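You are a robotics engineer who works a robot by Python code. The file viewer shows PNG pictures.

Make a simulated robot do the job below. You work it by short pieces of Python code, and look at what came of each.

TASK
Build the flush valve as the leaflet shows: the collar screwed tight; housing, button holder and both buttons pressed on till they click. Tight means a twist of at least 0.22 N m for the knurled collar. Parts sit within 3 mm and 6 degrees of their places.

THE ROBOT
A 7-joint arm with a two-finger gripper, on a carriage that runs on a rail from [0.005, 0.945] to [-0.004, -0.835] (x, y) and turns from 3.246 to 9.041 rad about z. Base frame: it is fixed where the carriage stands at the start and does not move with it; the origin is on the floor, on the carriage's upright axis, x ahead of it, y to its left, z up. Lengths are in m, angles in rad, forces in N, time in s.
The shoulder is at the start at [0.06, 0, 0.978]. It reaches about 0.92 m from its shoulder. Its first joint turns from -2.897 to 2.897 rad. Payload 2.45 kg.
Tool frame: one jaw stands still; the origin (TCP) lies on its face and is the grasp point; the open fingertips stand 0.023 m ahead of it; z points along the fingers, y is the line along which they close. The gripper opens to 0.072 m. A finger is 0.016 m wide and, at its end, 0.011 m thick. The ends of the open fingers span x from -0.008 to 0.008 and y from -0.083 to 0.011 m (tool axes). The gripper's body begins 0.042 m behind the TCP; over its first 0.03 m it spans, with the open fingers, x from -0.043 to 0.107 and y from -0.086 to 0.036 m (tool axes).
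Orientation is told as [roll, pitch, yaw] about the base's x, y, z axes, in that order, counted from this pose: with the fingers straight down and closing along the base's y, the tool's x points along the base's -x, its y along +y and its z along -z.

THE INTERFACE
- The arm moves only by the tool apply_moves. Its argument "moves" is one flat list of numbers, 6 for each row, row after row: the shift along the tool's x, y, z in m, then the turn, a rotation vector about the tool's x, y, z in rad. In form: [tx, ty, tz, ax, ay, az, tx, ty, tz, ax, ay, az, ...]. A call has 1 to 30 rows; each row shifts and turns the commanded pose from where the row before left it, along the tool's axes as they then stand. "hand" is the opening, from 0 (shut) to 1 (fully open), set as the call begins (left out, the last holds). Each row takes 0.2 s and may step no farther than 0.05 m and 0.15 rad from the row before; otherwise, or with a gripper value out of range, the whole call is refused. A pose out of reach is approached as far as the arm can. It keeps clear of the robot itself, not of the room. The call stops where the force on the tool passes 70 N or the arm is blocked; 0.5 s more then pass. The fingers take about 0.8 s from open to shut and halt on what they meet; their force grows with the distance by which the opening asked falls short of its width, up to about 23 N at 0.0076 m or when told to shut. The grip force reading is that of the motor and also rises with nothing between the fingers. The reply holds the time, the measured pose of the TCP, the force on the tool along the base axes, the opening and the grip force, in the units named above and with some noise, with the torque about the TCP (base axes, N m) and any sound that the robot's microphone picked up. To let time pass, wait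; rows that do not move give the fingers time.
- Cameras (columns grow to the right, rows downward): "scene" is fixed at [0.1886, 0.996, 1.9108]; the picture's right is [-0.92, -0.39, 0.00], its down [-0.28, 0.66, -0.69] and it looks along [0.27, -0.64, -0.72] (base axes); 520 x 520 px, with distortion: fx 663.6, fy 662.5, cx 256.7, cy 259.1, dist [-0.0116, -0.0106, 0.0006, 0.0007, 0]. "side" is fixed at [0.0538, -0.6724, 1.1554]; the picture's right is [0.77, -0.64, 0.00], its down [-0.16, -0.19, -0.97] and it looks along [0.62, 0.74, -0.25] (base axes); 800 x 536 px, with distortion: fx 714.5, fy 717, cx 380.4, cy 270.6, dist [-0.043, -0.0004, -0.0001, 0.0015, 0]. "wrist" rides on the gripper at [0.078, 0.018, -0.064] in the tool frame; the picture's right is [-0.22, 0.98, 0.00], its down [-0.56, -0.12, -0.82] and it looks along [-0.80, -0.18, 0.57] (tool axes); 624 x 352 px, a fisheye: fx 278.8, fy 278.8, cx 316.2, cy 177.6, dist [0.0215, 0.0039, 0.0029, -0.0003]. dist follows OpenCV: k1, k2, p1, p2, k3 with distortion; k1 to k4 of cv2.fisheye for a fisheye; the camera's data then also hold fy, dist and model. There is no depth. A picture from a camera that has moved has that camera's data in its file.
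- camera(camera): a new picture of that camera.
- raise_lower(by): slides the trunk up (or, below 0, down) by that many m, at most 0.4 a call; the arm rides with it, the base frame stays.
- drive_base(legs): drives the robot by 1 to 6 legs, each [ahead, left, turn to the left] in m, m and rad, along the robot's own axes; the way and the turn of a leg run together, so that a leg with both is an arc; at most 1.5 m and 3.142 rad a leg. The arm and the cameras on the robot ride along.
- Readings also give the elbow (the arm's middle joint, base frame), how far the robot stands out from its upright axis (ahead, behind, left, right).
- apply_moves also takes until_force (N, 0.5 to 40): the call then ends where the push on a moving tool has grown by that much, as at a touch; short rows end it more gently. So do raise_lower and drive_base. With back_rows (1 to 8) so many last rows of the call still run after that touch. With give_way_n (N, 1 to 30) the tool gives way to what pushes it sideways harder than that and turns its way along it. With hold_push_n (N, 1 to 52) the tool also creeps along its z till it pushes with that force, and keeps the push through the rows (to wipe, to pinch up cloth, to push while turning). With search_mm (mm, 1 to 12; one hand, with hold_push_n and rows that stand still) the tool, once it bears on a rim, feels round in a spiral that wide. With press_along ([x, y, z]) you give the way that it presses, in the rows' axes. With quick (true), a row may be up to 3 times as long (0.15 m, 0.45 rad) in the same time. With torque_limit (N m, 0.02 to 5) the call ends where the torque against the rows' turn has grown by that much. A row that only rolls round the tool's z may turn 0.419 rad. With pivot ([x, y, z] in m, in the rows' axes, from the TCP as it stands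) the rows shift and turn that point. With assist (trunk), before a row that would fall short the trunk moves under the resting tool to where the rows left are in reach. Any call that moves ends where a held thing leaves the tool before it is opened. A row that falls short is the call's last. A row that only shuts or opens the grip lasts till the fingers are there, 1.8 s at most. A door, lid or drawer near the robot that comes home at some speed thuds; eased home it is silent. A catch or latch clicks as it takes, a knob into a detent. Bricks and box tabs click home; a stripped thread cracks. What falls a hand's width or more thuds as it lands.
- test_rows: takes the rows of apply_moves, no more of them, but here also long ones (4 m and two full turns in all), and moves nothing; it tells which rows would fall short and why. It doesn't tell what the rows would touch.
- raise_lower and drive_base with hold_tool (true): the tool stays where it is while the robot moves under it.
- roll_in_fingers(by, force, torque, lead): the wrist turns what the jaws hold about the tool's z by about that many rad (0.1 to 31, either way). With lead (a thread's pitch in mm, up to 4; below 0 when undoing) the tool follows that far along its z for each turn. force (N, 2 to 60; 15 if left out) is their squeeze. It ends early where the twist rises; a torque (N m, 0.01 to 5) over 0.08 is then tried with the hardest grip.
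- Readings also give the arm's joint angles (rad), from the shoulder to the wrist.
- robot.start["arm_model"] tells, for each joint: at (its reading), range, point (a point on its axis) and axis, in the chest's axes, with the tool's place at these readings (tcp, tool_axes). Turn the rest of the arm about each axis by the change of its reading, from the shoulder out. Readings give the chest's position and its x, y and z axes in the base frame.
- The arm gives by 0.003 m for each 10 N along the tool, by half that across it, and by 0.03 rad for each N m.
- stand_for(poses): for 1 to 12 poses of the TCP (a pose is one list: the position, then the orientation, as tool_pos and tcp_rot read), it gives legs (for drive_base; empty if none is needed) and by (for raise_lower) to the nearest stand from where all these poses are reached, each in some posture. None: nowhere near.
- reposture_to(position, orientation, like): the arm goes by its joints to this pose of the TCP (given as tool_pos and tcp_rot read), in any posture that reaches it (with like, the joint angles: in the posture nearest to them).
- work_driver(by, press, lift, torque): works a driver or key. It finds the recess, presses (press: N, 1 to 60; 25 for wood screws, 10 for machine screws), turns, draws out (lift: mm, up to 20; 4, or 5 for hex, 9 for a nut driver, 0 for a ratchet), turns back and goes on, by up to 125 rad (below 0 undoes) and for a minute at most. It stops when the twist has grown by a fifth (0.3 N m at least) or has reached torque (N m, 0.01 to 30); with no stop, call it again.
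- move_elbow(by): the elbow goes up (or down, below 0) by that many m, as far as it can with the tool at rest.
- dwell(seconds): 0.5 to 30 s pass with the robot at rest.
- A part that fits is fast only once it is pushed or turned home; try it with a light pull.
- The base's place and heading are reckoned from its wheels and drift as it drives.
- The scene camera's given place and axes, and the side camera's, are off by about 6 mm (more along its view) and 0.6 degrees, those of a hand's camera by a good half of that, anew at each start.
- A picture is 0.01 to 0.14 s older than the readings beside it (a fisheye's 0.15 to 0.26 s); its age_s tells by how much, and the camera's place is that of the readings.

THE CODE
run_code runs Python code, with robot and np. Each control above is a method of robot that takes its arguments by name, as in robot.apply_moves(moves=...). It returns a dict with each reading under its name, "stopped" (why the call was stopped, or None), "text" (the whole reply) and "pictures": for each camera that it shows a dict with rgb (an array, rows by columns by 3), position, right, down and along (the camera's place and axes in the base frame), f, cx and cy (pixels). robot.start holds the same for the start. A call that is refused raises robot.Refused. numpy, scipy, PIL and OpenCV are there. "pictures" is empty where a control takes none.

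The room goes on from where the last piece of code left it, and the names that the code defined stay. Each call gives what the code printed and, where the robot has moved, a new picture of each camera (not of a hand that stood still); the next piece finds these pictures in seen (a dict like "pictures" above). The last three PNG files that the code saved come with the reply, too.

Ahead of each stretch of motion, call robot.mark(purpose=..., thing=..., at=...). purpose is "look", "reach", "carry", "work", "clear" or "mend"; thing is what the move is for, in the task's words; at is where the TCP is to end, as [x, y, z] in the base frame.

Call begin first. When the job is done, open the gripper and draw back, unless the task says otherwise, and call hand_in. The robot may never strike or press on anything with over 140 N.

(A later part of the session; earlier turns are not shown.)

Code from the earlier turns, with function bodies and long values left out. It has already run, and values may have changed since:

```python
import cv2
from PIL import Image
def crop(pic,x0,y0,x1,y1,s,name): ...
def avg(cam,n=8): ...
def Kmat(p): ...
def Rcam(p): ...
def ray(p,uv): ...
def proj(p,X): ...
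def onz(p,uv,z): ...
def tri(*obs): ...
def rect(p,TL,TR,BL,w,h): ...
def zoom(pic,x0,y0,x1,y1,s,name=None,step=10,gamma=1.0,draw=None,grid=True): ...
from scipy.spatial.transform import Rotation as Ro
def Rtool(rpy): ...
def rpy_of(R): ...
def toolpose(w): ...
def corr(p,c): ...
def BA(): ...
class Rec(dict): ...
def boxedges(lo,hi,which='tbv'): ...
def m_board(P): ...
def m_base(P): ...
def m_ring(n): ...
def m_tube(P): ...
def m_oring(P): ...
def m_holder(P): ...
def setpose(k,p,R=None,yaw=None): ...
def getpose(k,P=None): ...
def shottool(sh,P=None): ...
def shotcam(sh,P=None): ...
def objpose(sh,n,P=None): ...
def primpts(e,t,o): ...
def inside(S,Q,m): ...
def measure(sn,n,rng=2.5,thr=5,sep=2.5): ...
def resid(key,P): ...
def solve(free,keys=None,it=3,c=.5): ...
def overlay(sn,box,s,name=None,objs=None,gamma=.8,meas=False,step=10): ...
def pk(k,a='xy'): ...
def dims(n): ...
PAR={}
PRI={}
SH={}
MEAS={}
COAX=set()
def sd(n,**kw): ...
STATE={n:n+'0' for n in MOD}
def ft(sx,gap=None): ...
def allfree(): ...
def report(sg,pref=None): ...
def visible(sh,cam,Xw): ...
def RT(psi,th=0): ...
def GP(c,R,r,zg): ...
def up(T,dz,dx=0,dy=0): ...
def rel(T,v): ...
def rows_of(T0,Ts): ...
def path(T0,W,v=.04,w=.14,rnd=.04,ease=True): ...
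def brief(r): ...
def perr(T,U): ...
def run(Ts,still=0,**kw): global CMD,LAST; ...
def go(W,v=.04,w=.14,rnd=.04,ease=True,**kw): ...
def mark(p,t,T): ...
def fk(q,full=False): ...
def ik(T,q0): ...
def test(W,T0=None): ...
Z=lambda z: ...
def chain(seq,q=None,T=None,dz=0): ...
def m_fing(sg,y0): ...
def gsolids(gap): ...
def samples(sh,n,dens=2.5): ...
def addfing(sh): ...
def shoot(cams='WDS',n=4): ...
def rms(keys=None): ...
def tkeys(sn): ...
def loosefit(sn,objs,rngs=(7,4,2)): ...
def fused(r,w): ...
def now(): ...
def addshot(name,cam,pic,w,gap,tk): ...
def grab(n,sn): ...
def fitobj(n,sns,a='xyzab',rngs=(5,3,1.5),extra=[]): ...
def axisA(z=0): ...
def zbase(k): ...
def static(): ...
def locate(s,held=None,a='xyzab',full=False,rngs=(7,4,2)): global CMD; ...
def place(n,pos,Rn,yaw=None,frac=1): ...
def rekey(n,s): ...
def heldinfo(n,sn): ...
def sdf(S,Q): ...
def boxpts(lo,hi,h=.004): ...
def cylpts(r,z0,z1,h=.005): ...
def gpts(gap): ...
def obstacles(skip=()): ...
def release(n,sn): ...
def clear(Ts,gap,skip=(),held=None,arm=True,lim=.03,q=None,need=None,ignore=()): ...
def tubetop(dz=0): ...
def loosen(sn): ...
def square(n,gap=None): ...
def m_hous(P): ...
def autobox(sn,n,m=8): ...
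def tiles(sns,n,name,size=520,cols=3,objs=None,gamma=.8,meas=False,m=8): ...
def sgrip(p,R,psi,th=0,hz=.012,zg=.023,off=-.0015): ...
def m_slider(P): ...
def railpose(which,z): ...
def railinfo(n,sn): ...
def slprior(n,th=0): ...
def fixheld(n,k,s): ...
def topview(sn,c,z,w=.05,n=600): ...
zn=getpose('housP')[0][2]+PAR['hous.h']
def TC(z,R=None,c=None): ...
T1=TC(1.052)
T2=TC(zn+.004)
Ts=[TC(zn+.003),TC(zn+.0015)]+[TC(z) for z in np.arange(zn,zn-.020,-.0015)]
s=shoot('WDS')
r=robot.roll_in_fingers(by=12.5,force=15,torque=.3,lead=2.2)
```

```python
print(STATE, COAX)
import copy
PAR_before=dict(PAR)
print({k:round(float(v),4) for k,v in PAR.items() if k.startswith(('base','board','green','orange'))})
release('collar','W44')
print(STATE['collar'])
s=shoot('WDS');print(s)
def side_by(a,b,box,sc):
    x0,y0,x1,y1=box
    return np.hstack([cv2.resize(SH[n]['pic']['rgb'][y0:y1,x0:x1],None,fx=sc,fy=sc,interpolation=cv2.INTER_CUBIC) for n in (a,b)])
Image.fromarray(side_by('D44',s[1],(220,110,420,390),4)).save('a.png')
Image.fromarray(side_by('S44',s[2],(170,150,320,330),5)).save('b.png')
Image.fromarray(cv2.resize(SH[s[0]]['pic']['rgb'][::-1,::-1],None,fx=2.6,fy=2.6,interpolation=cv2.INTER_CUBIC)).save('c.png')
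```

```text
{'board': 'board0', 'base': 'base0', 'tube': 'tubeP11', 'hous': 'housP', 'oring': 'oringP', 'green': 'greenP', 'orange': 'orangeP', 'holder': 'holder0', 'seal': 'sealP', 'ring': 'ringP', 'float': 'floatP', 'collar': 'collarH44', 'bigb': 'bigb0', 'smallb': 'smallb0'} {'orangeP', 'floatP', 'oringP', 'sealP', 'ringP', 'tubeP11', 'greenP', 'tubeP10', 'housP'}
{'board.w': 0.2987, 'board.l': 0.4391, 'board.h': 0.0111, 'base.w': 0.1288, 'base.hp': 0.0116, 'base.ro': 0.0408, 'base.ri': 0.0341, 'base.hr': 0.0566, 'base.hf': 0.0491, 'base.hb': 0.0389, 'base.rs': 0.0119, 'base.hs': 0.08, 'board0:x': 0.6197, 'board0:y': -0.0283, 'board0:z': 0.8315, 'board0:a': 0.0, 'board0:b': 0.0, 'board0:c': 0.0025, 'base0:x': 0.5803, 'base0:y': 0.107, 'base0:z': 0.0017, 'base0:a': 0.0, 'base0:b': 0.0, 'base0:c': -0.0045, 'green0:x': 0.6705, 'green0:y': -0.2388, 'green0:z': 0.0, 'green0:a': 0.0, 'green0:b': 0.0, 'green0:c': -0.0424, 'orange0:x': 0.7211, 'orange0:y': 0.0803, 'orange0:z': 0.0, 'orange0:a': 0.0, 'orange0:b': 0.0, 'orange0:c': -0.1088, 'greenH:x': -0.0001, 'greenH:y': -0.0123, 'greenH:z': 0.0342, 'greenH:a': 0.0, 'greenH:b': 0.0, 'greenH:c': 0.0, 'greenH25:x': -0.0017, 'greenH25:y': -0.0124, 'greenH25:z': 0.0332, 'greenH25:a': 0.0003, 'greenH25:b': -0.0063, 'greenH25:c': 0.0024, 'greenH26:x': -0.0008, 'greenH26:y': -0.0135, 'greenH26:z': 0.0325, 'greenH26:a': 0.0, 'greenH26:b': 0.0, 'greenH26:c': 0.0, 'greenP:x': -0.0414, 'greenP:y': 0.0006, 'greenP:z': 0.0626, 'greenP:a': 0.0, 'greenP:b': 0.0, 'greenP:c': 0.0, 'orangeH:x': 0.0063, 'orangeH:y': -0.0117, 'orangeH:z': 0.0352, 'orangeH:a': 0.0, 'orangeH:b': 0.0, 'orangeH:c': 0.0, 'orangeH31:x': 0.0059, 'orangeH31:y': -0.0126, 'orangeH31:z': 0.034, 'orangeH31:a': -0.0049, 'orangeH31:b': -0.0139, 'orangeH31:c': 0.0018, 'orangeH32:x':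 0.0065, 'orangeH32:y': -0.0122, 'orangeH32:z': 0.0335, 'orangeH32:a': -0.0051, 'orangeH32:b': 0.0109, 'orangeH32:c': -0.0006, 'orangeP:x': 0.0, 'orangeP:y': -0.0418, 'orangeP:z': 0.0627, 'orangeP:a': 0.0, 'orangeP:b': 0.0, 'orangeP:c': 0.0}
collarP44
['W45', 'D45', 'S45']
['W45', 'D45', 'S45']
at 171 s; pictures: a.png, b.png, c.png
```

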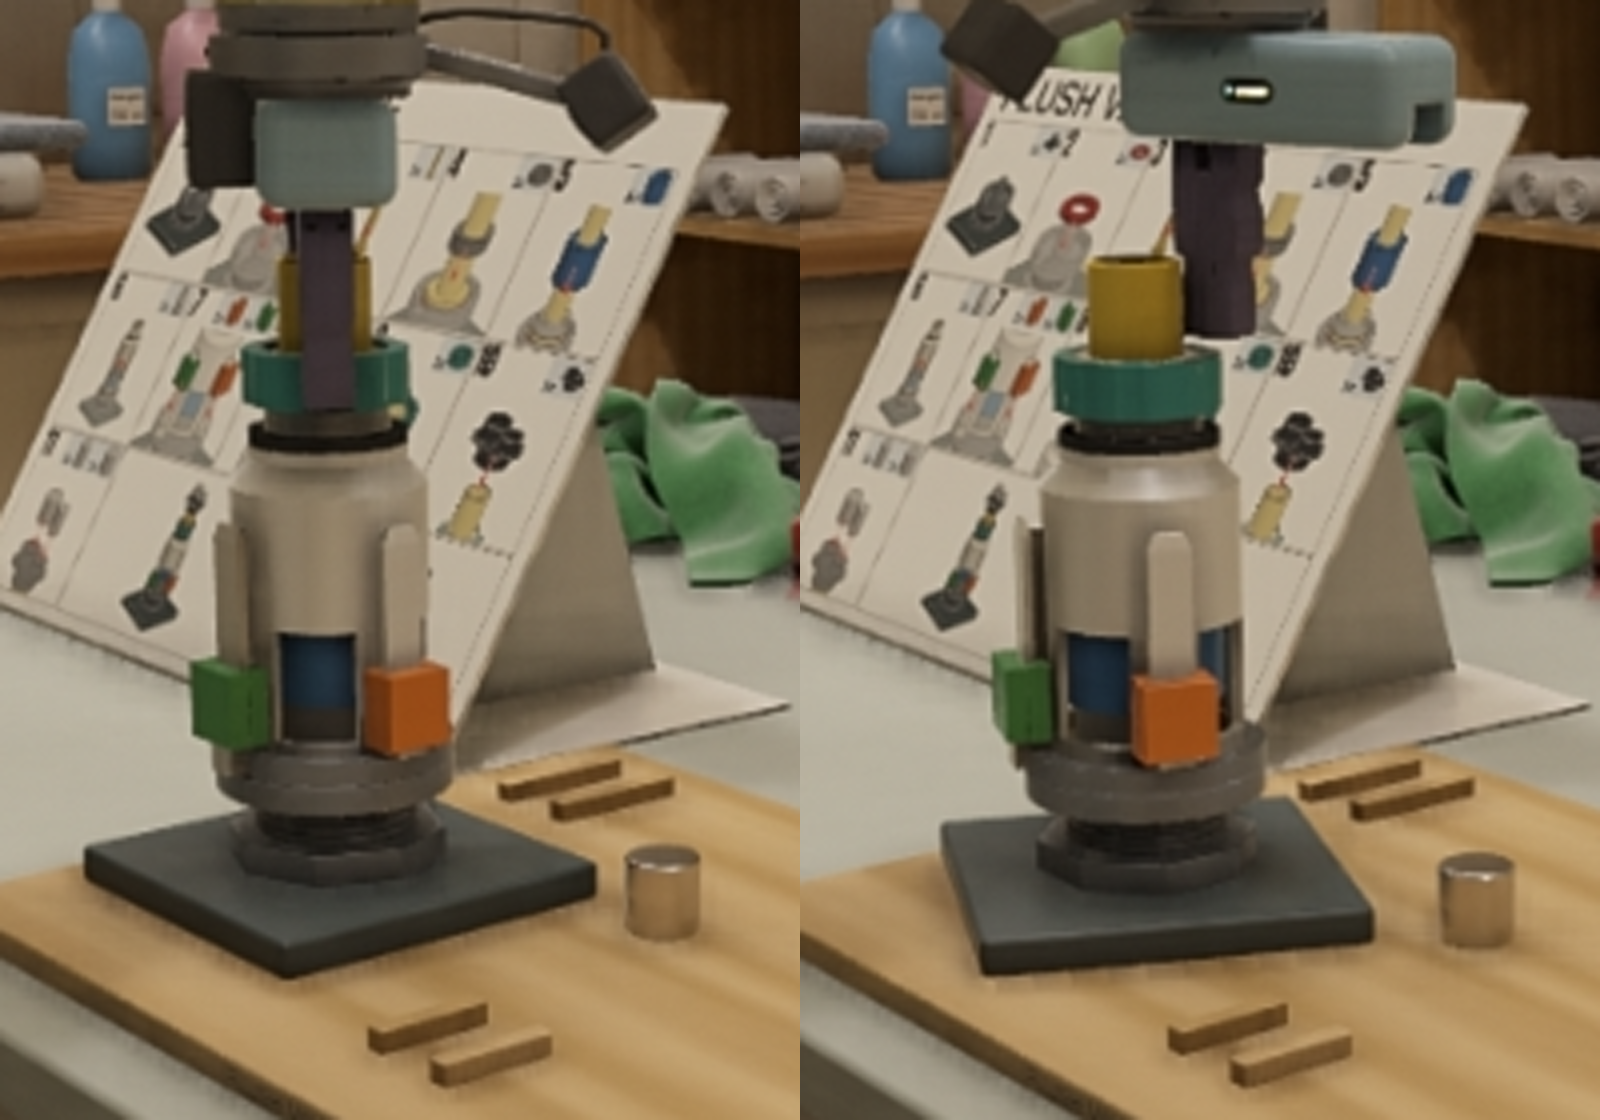

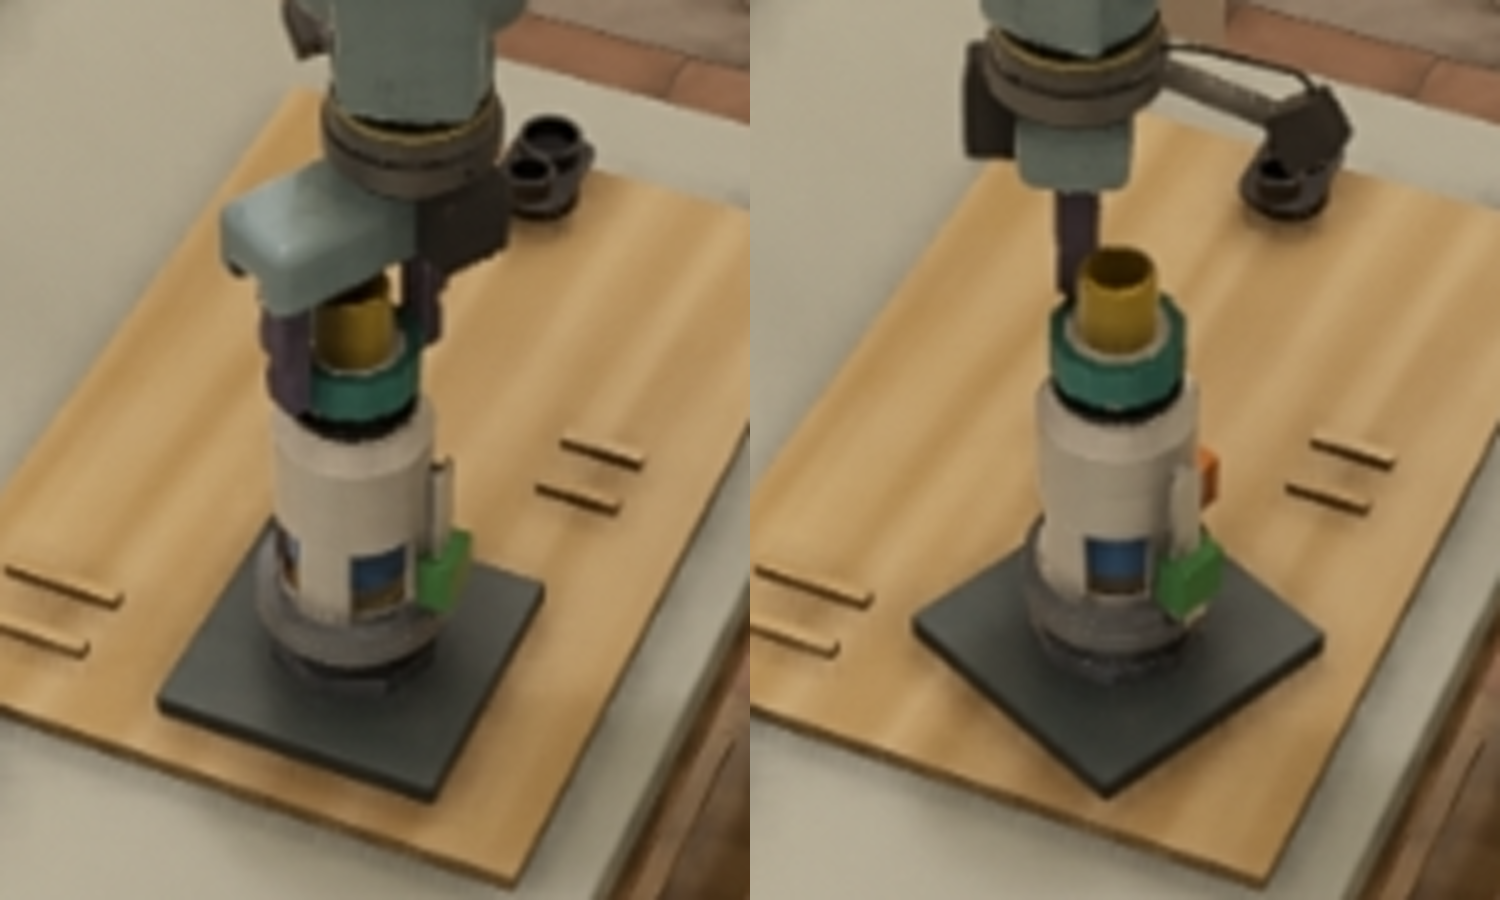

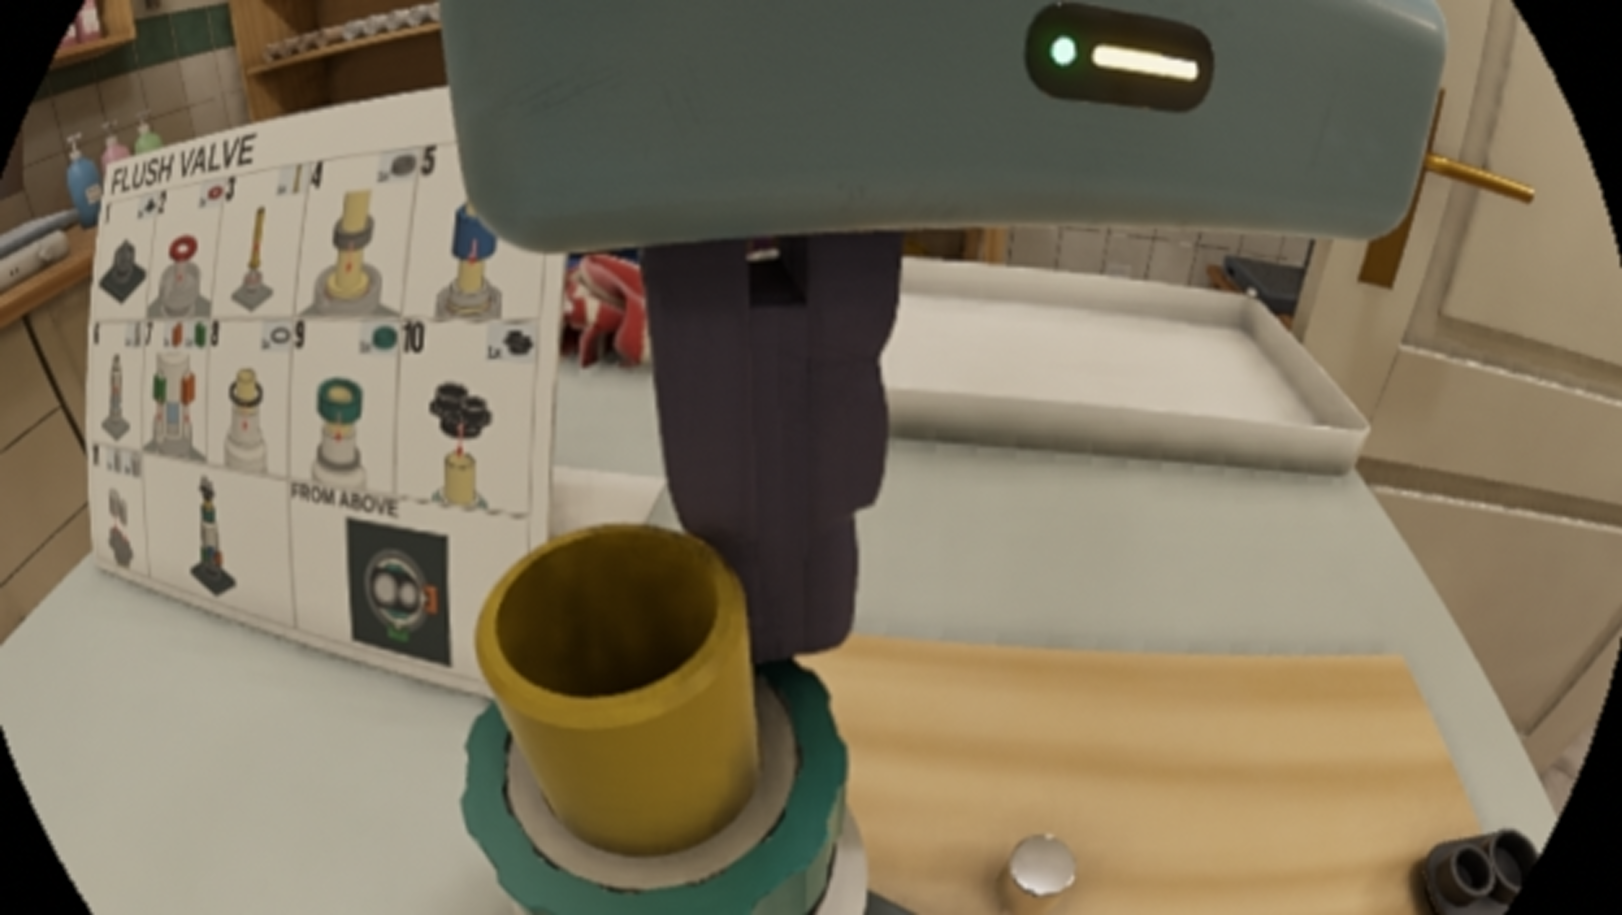

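```python
import dis
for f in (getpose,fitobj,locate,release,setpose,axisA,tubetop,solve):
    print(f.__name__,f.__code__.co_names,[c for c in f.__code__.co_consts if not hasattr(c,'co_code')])
for k in ['base0','housP','greenP','orangeP','tubeP11','collarP44']:
    p,R=getpose(k);print(k,p,np.degrees(np.arctan2(R[1,0],R[0,0])))
print({k:v for k,v in PRI.items() if k.startswith(('base0','housP','greenP','collarP','bigb0','tubeP11'))})
# plate corners in side and scene view
for sn,pts in (('D45',[(220+(985-800)/4,110+943/4),(220+(1374-800)/4,110+909/4),(220+(1296-800)/4,110+798/4),(220+(941-800)/4,110+823/4)]),('S45',[(170+(913-750)/5,150+622/5),(170+(1107-750)/5,150+778/5),(170+(1325-750)/5,150+636/5)])):
    print(sn,[np.round(onz(shotcam(sn),np.array(p)-.5,.8315+.0017+.0116),4) for p in pts])
```

```text
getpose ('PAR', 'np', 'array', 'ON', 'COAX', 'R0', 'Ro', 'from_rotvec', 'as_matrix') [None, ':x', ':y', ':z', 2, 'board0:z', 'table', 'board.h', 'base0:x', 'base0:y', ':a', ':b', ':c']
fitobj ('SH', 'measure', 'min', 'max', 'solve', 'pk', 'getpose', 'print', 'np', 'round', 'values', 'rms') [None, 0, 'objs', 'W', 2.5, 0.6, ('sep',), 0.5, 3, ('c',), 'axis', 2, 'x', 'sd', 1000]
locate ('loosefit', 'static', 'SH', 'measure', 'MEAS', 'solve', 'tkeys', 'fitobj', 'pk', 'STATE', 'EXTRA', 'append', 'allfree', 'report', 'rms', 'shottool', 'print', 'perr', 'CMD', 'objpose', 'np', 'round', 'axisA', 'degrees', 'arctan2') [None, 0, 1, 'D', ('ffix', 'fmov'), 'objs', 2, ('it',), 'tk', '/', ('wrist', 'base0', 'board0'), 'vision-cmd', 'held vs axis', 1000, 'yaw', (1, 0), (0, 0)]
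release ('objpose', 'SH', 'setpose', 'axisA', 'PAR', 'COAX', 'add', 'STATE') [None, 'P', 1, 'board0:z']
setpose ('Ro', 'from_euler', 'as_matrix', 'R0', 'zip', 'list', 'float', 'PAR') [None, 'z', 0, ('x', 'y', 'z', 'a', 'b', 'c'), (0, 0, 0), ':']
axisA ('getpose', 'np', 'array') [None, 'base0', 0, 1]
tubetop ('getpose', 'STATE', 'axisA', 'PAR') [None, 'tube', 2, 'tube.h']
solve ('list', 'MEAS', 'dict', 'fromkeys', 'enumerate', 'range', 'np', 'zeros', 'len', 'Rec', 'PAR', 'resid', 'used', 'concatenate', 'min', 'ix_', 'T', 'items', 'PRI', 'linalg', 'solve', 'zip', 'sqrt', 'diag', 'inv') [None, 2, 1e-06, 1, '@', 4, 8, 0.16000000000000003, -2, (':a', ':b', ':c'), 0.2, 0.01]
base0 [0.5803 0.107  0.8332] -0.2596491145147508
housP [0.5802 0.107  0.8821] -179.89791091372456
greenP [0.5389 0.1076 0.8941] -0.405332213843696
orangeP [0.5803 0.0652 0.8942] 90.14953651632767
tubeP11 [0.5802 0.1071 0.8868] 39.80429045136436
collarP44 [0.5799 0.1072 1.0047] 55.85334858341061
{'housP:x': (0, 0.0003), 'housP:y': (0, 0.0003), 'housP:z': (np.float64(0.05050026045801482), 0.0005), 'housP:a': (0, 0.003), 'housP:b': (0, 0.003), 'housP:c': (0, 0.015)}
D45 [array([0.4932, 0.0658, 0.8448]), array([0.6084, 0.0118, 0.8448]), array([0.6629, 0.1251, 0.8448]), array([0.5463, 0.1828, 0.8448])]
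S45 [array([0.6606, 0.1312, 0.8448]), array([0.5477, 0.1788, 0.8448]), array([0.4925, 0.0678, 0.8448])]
at 171 s; pictures: none, as the robot has not moved
```

```python
def Rz(a): return Ro.from_euler('z',a).as_matrix()
def turnvalve(da):
    # rotate everything on the valve about its axis
    for n in ('base','hous','green','orange'):
        k=STATE[n];p,R=getpose(k)
        if n=='base': pos=(PAR[k+':x'],PAR[k+':y'],PAR[k+':z'])
        else: pos=Rz(da)@np.array([PAR[k+':x'],PAR[k+':y'],PAR[k+':z']])
        setpose(k,pos,Rz(da)@R)
def yawof(n):
    R=getpose(STATE[n])[1];return np.degrees(np.arctan2(R[1,0],R[0,0]))
MEAS_old=dict(MEAS);MEAS.clear()
PAR['base0:x']=.5775;PAR['base0:y']=.0975
turnvalve(np.radians(-25))
setpose('collarP44',(0,0,1.002-PAR['board0:z']),yaw=0)
PAR['bigb0:x']=.638;PAR['bigb0:y']=-.003
print([(n,round(yawof(n),1)) for n in ('base','hous','green','orange')])
s=['W45','D45','S45']
fitobj('base',s[1:],'xyc',(4,2,1.5))
fitobj('bigb',s,'xy',(6,3,1.5))
Image.fromarray(overlay('D45',(240,150,420,370),5,objs=['base','hous','tube','collar','green','orange','bigb','oring'],step=20)).save('a.png')
Image.fromarray(overlay('S45',(190,180,300,320),7,objs=['base','hous','tube','collar','green','orange','bigb','oring'],step=20)).save('b.png')
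Image.fromarray(overlay('W45',(0,0,480,180),3.4,objs=['board','base','hous','tube','collar','bigb','holder'],step=20)).save('c.png')
```

```text
[('base', np.float64(-25.3)), ('hous', np.float64(155.1)), ('green', np.float64(-25.4)), ('orange', np.float64(65.1))]
base0 [0.5776 0.0973 0.8332] axis [0. 0. 1.] x [ 0.9064 -0.4224  0.    ] sd [0.13 0.16 3.48]
D45 base 0.31/135
S45 base 0.13/120
bigb0 [ 0.6406 -0.0032  0.8315] axis [0. 0. 1.] x [1. 0. 0.] sd [0.18 0.19]
W45 bigb 0.44/26
D45 bigb 0.18/27
at 171 s; pictures: a.png, b.png, c.png
```

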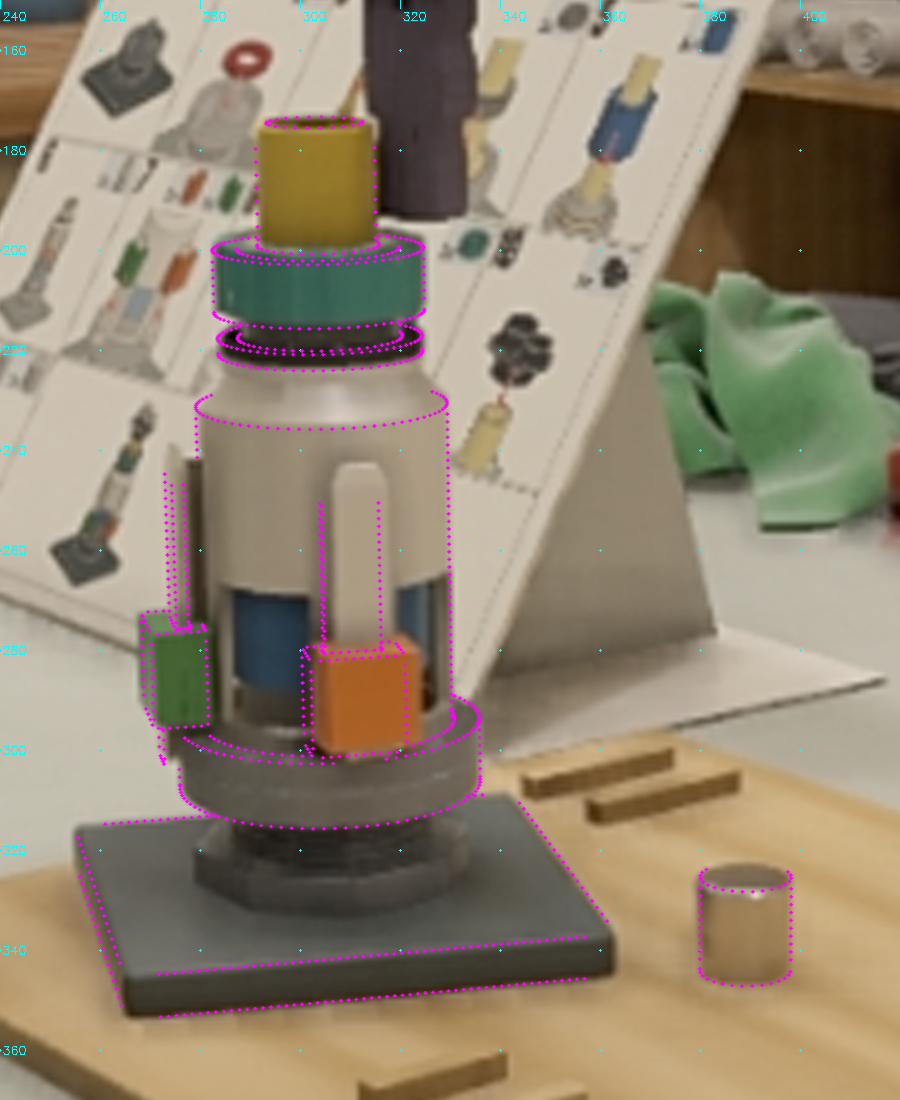

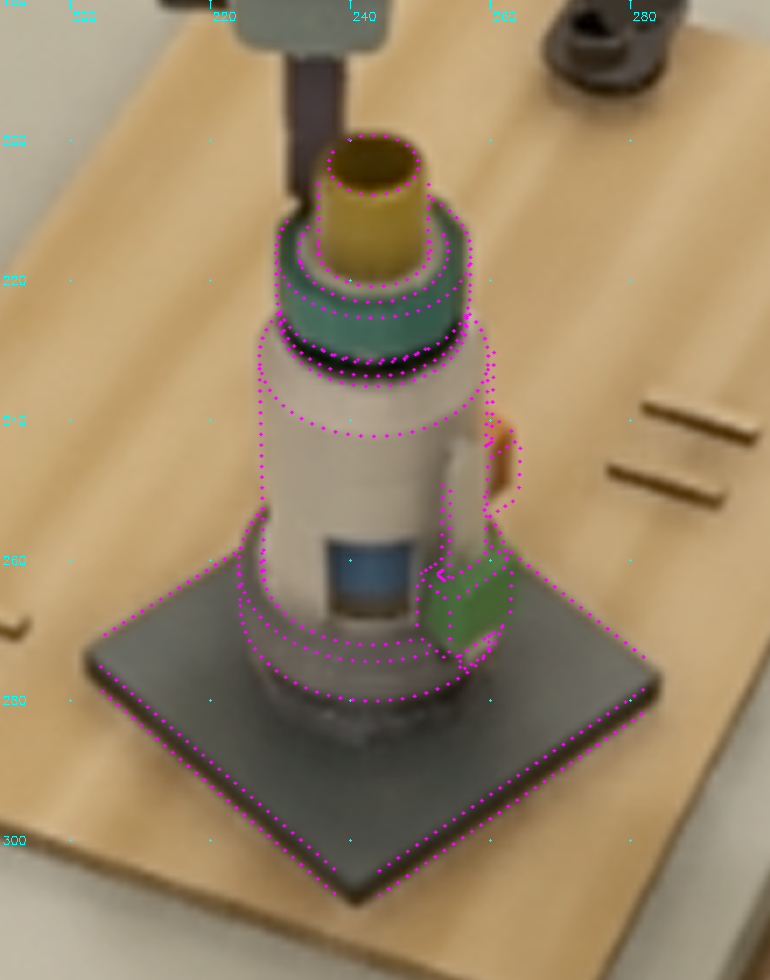

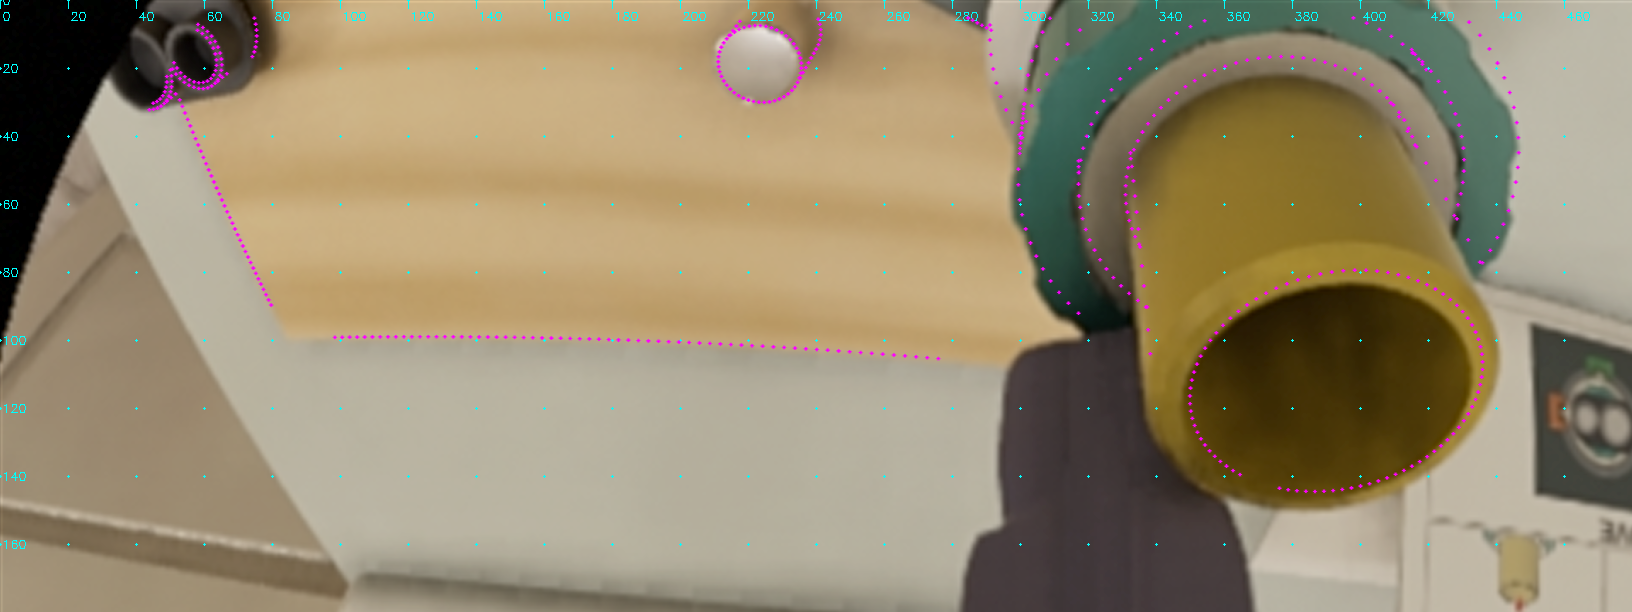

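```python
for a in 'xyzabc': PRI.pop('housP:'+a,None)
print({a:PAR['housP:'+a] for a in 'xyzabc'})
PAR['housP:c']+=.05
for n in ('green','orange'):
    k=STATE[n];p,R=getpose(k);setpose(k,Rz(.05)@np.array([PAR[k+':'+a] for a in 'xyz']),Rz(.05)@R)
locate(s)
fitobj('hous',s[1:],'xyzabc',(3,2,1.5));print('hous yaw',yawof('hous')-180,'base',yawof('base'))
for n in('green','orange'):
    fitobj(n,s[1:],'xyzc',(3,2,1.5));k=STATE[n];print(n,np.degrees(np.arctan2(PAR[k+':y'],PAR[k+':x'])),np.hypot(PAR[k+':y'],PAR[k+':x']),PAR[k+':z'])
fitobj('collar',s,'xyz',(3,2,1.5))
fitobj('tube',s,'xyz',(3,2,1.5))
Image.fromarray(overlay('D45',(255,220,355,330),9,objs=['base','hous','green','orange'],step=20)).save('a.png')
Image.fromarray(side_by('D43','D45',(260,225,345,325),9)).save('b.png')
```

```text
{'x': -5.473967416282574e-05, 'y': -2.4190253730173127e-05, 'z': 0.050588187784095406, 'a': 0.0, 'b': 0.0, 'c': 0.0}
loose [-1.75  0.45 -0.12 -0.24 -1.48  5.57]

t45: 0=-0.0017(0.1) 1=0.0004(0.1) 2=0.0001(0.1) 3=0.0005(0.8) 4=-0.0015(1.0) 5=0.0021(1.5) 
D45 base 0.31/135, bigb 0.18/27, ffix 0.22/3
S45 base 0.13/120
W45 bigb 0.44/28, board 0.11/95, base 0.17/4, tube 0.74/98, hous 0.68/56, holder 1.02/5, collar 1.06/80
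vision-cmd [-1.73  0.37  0.06] [ 0.5 -1.5  2.1]
housP [0.5781 0.0973 0.8833] axis [-0.     0.002  1.   ] x [-0.931   0.3651 -0.0008] sd [0.35 0.55 0.17 5.22 3.44 7.66]
D45 hous 0.20/81
S45 hous 0.22/42
hous yaw -21.412694475657958 base -24.984911471300165
greenP [0.5395 0.1142 0.8947] axis [0. 0. 1.] x [ 0.9382 -0.346   0.    ] sd [ 0.29  0.47  0.27 13.51]
D45 green 0.23/26
S45 green 0.37/20
green 156.17753250818865 0.04166470752053213 0.06323387128095644
orangeP [0.5633 0.0585 0.8944] axis [0. 0. 1.] x [0.2536 0.9673 0.    ] sd [ 0.37  0.56  0.34 29.92]
D45 orange 0.22/23
S45 orange 0.15/7
orange -110.14332454031212 0.04133132685347728 0.06295475126972273
collarP44 [0.5782 0.0973 1.0033] axis [0. 0. 1.] x [1. 0. 0.] sd [0.08 0.06 0.13]
W45 collar 0.37/77
D45 collar 0.23/45
S45 collar 0.22/32
tubeP11 [0.577  0.0972 0.887 ] axis [-0.0002  0.0007  1.    ] x [ 0.7682  0.6402 -0.0003] sd [0.11 0.07 0.13]
W45 tube 0.18/96
D45 tube 0.46/18
S45 tube 0.30/20
at 171 s; pictures: a.png, b.png
```

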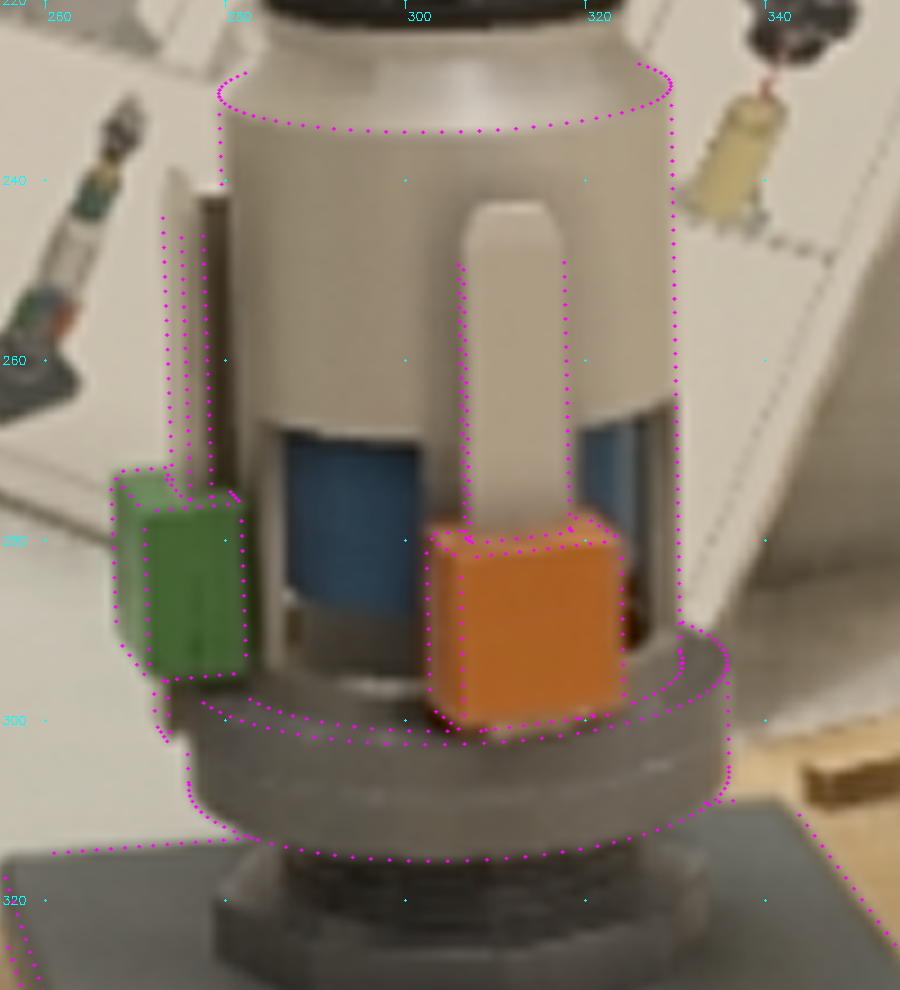

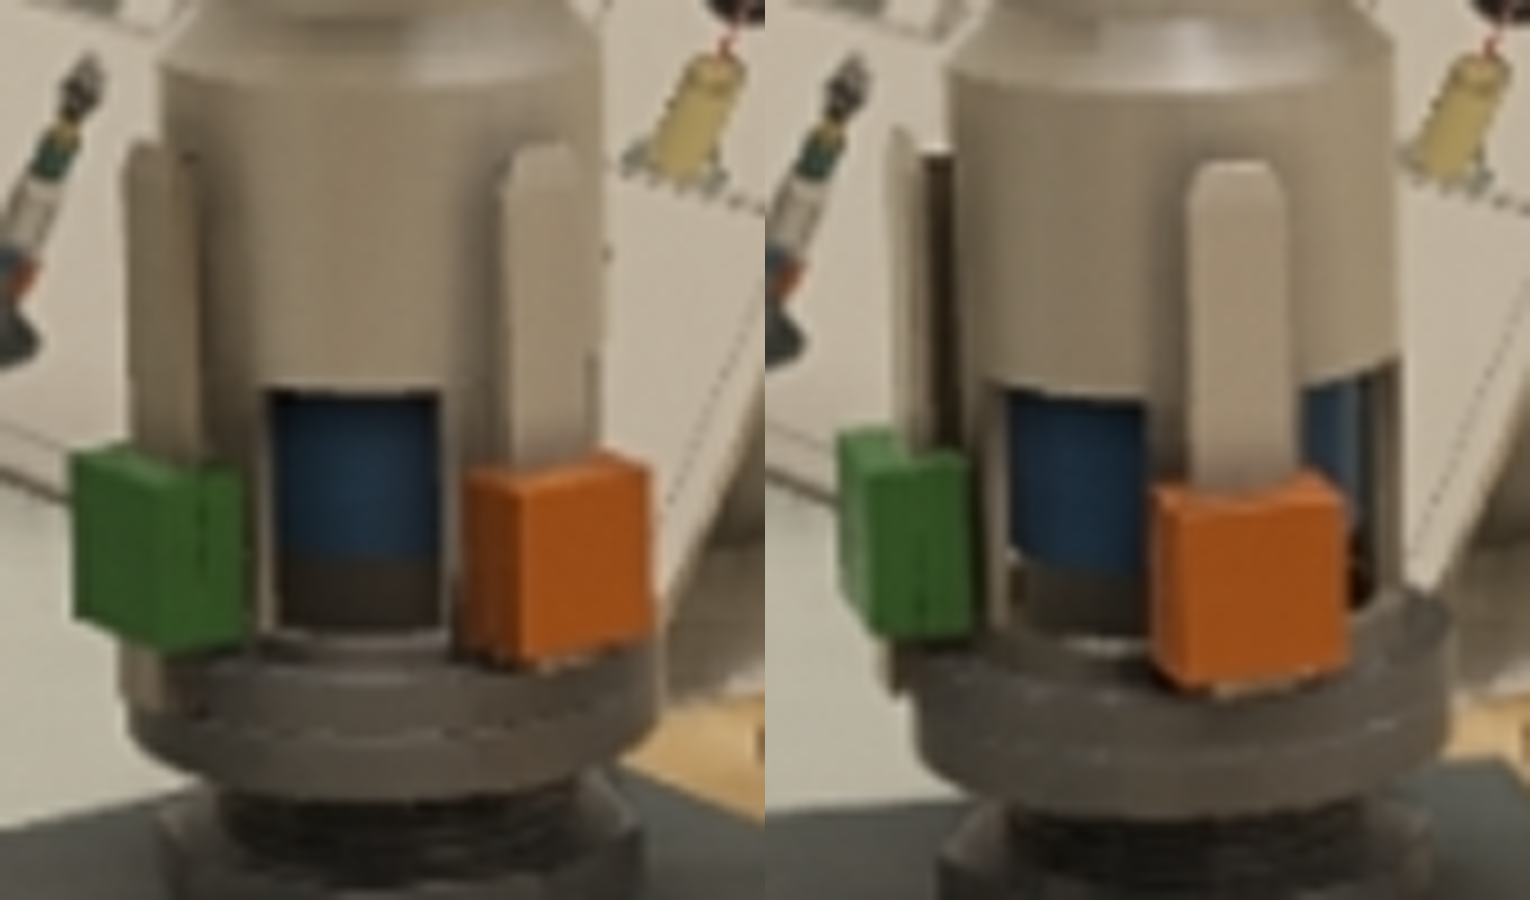

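```python
from scipy.ndimage import map_coordinates
import matplotlib
```

```text
Traceback (most recent call last):
  File "code80", line 3, in <module>
    import matplotlib
ModuleNotFoundError: No module named 'matplotlib'
at 171 s; pictures: none, as the robot has not moved
```

```python
from scipy.ndimage import map_coordinates
s2=shoot('WDS',n=12)
def unwrap(sn,c,r,az,z):
    A,Zz=np.meshgrid(np.radians(az),z);X=np.c_[c[0]+r*np.cos(A.ravel()),c[1]+r*np.sin(A.ravel()),Zz.ravel()]
    uv=proj(shotcam(sn),X).reshape(len(z),len(az),2).astype(np.float32)
    return cv2.remap(SH[sn]['pic']['rgb'].astype(np.float32),uv[...,0],uv[...,1],cv2.INTER_CUBIC)
c_old=(.5803,.1070);c_new=(PAR['base0:x'],PAR['base0:y'])
def edgez(sn,c,r,az,z0,w=.003,ch=None):
    z=np.arange(z0-w,z0+w,.0001);I=unwrap(sn,c,r,az,z);I=I.mean(2) if ch is None else I[...,ch]
    p=I.mean(1);g=np.abs(np.gradient(p));g=np.where(g>.4*g.max(),g,0)
    return round(float((g*z).sum()/g.sum())*1000,2)
for sn,c,dy in (('D43',c_old,0),('D42',c_old,0),('D44',c_old,0),('D45',c_new,-21),('D46',c_new,-21)):
    print(sn,'oring bottom',edgez(sn,c,.0268,np.arange(206,266,1.),.9912,.0025),'window top',edgez(sn,c,.033,np.arange(212,238,1.)+dy,.9245,.005,0),'tube top',edgez(sn,c,.0125,np.arange(216,256,1.),1.0514,.0015),'base flange bottom',edgez(sn,c,.0408,np.arange(216,256,1.),.8332+.0389,.003))
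print(onz(shotcam('D43'),np.array([299.,268.3]),.9245))
Image.fromarray(side_by('D44','D46',(270,165,335,240),12)).save('a.png')
Image.fromarray(cv2.resize(SH['W46']['pic']['rgb'][0:160,280:460],None,fx=7,fy=7,interpolation=cv2.INTER_CUBIC)).save('b.png')
```

```text
['W46', 'D46', 'S46']
D43 oring bottom 990.45 window top 926.41 tube top 1051.93 base flange bottom 872.04
D42 oring bottom 990.7 window top 926.36 tube top 1051.3 base flange bottom 872.04
D44 oring bottom 990.49 window top 927.4 tube top 1051.66 base flange bottom 872.04
D45 oring bottom 991.62 window top 927.26 tube top 1051.49 base flange bottom 872.25
D46 oring bottom 991.62 window top 927.04 tube top 1051.49 base flange bottom 872.25
[0.5738 0.1064 0.9245]
at 171 s; pictures: a.png, b.png
```

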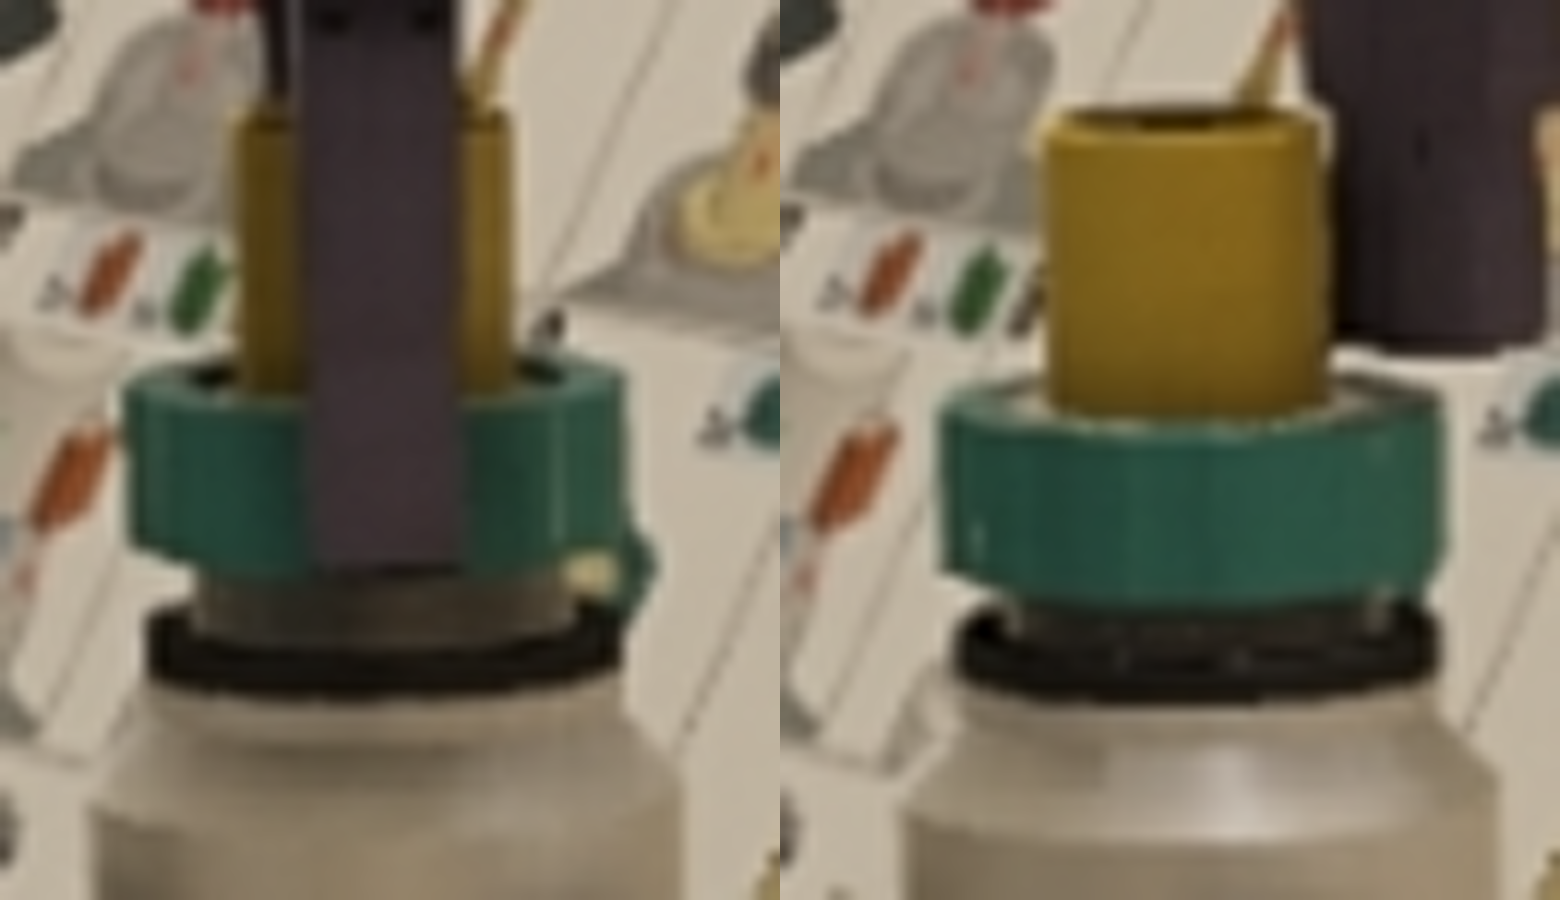

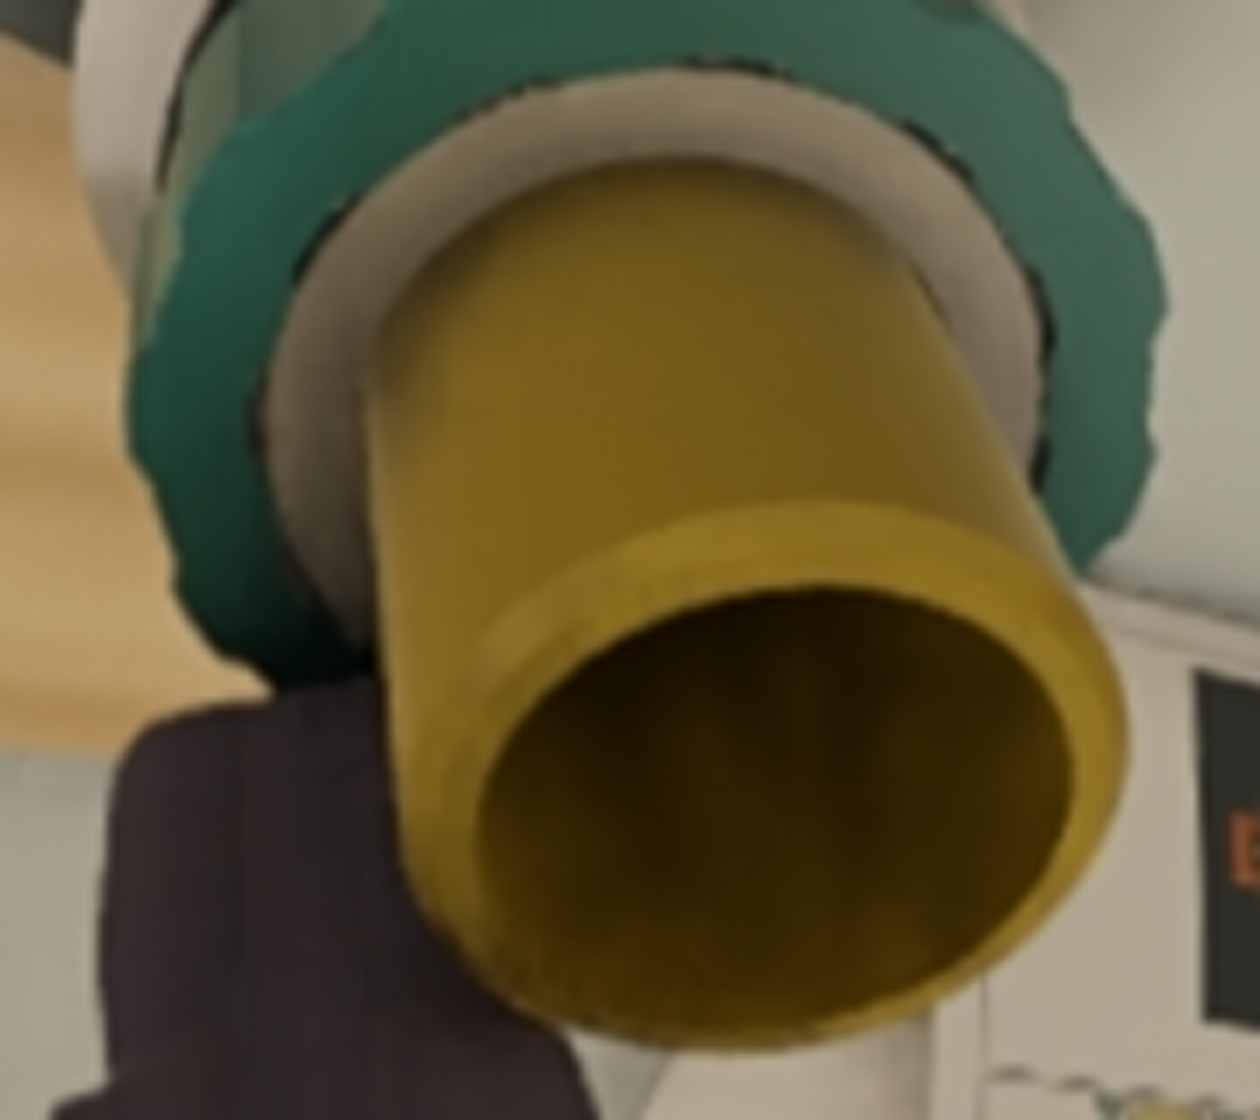

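```python
def diffim(a,b,box,sc,g=4):
    x0,y0,x1,y1=box
    A=SH[a]['pic']['rgb'][y0:y1,x0:x1].astype(float);B=SH[b]['pic']['rgb'][y0:y1,x0:x1].astype(float)
    B*=np.median(A)/np.median(B)
    return cv2.resize(np.clip(128+g*(B-A),0,255).astype(np.uint8),None,fx=sc,fy=sc,interpolation=cv2.INTER_NEAREST)
box=(235,190,375,360)
Image.fromarray(np.hstack([diffim('D42','D43',box,6),diffim('D43','D44',box,6)])).save('a.png')
Image.fromarray(side_by('D43','D44',(260,205,345,325),9)).save('b.png')
for i in list(range(21,45)):
    sn='D%d'%i
    if sn in SH: print(sn,'window top',edgez(sn,c_old,.033,np.arange(212,238,1.),.9265,.004,0), SH[sn]['objs'].get('hous'))
```

```text
D21 window top 923.87 housH21
D22 window top 930.38 housH22
D23 window top 930.38 housH23
D24 window top 930.38 housP
D25 window top 930.38 housP
D26 window top 930.38 housP
D27 window top 930.38 housP
D28 window top 930.38 housP
D29 window top 930.38 housP
D30 window top 930.38 housP
D31 window top 930.38 housP
D32 window top 930.38 housP
D33 window top 930.38 housP
D34 window top 930.38 housP
D35 window top 930.38 housP
D36 window top 930.38 housP
D37 window top 930.38 housP
D38 window top 930.38 housP
D39 window top 930.38 housP
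D40 window top 930.38 housP
D41 window top 930.38 housP
D42 window top 930.38 housP
D43 window top 930.38 housP
D44 window top 930.38 housP
at 171 s; pictures: a.png, b.png
```

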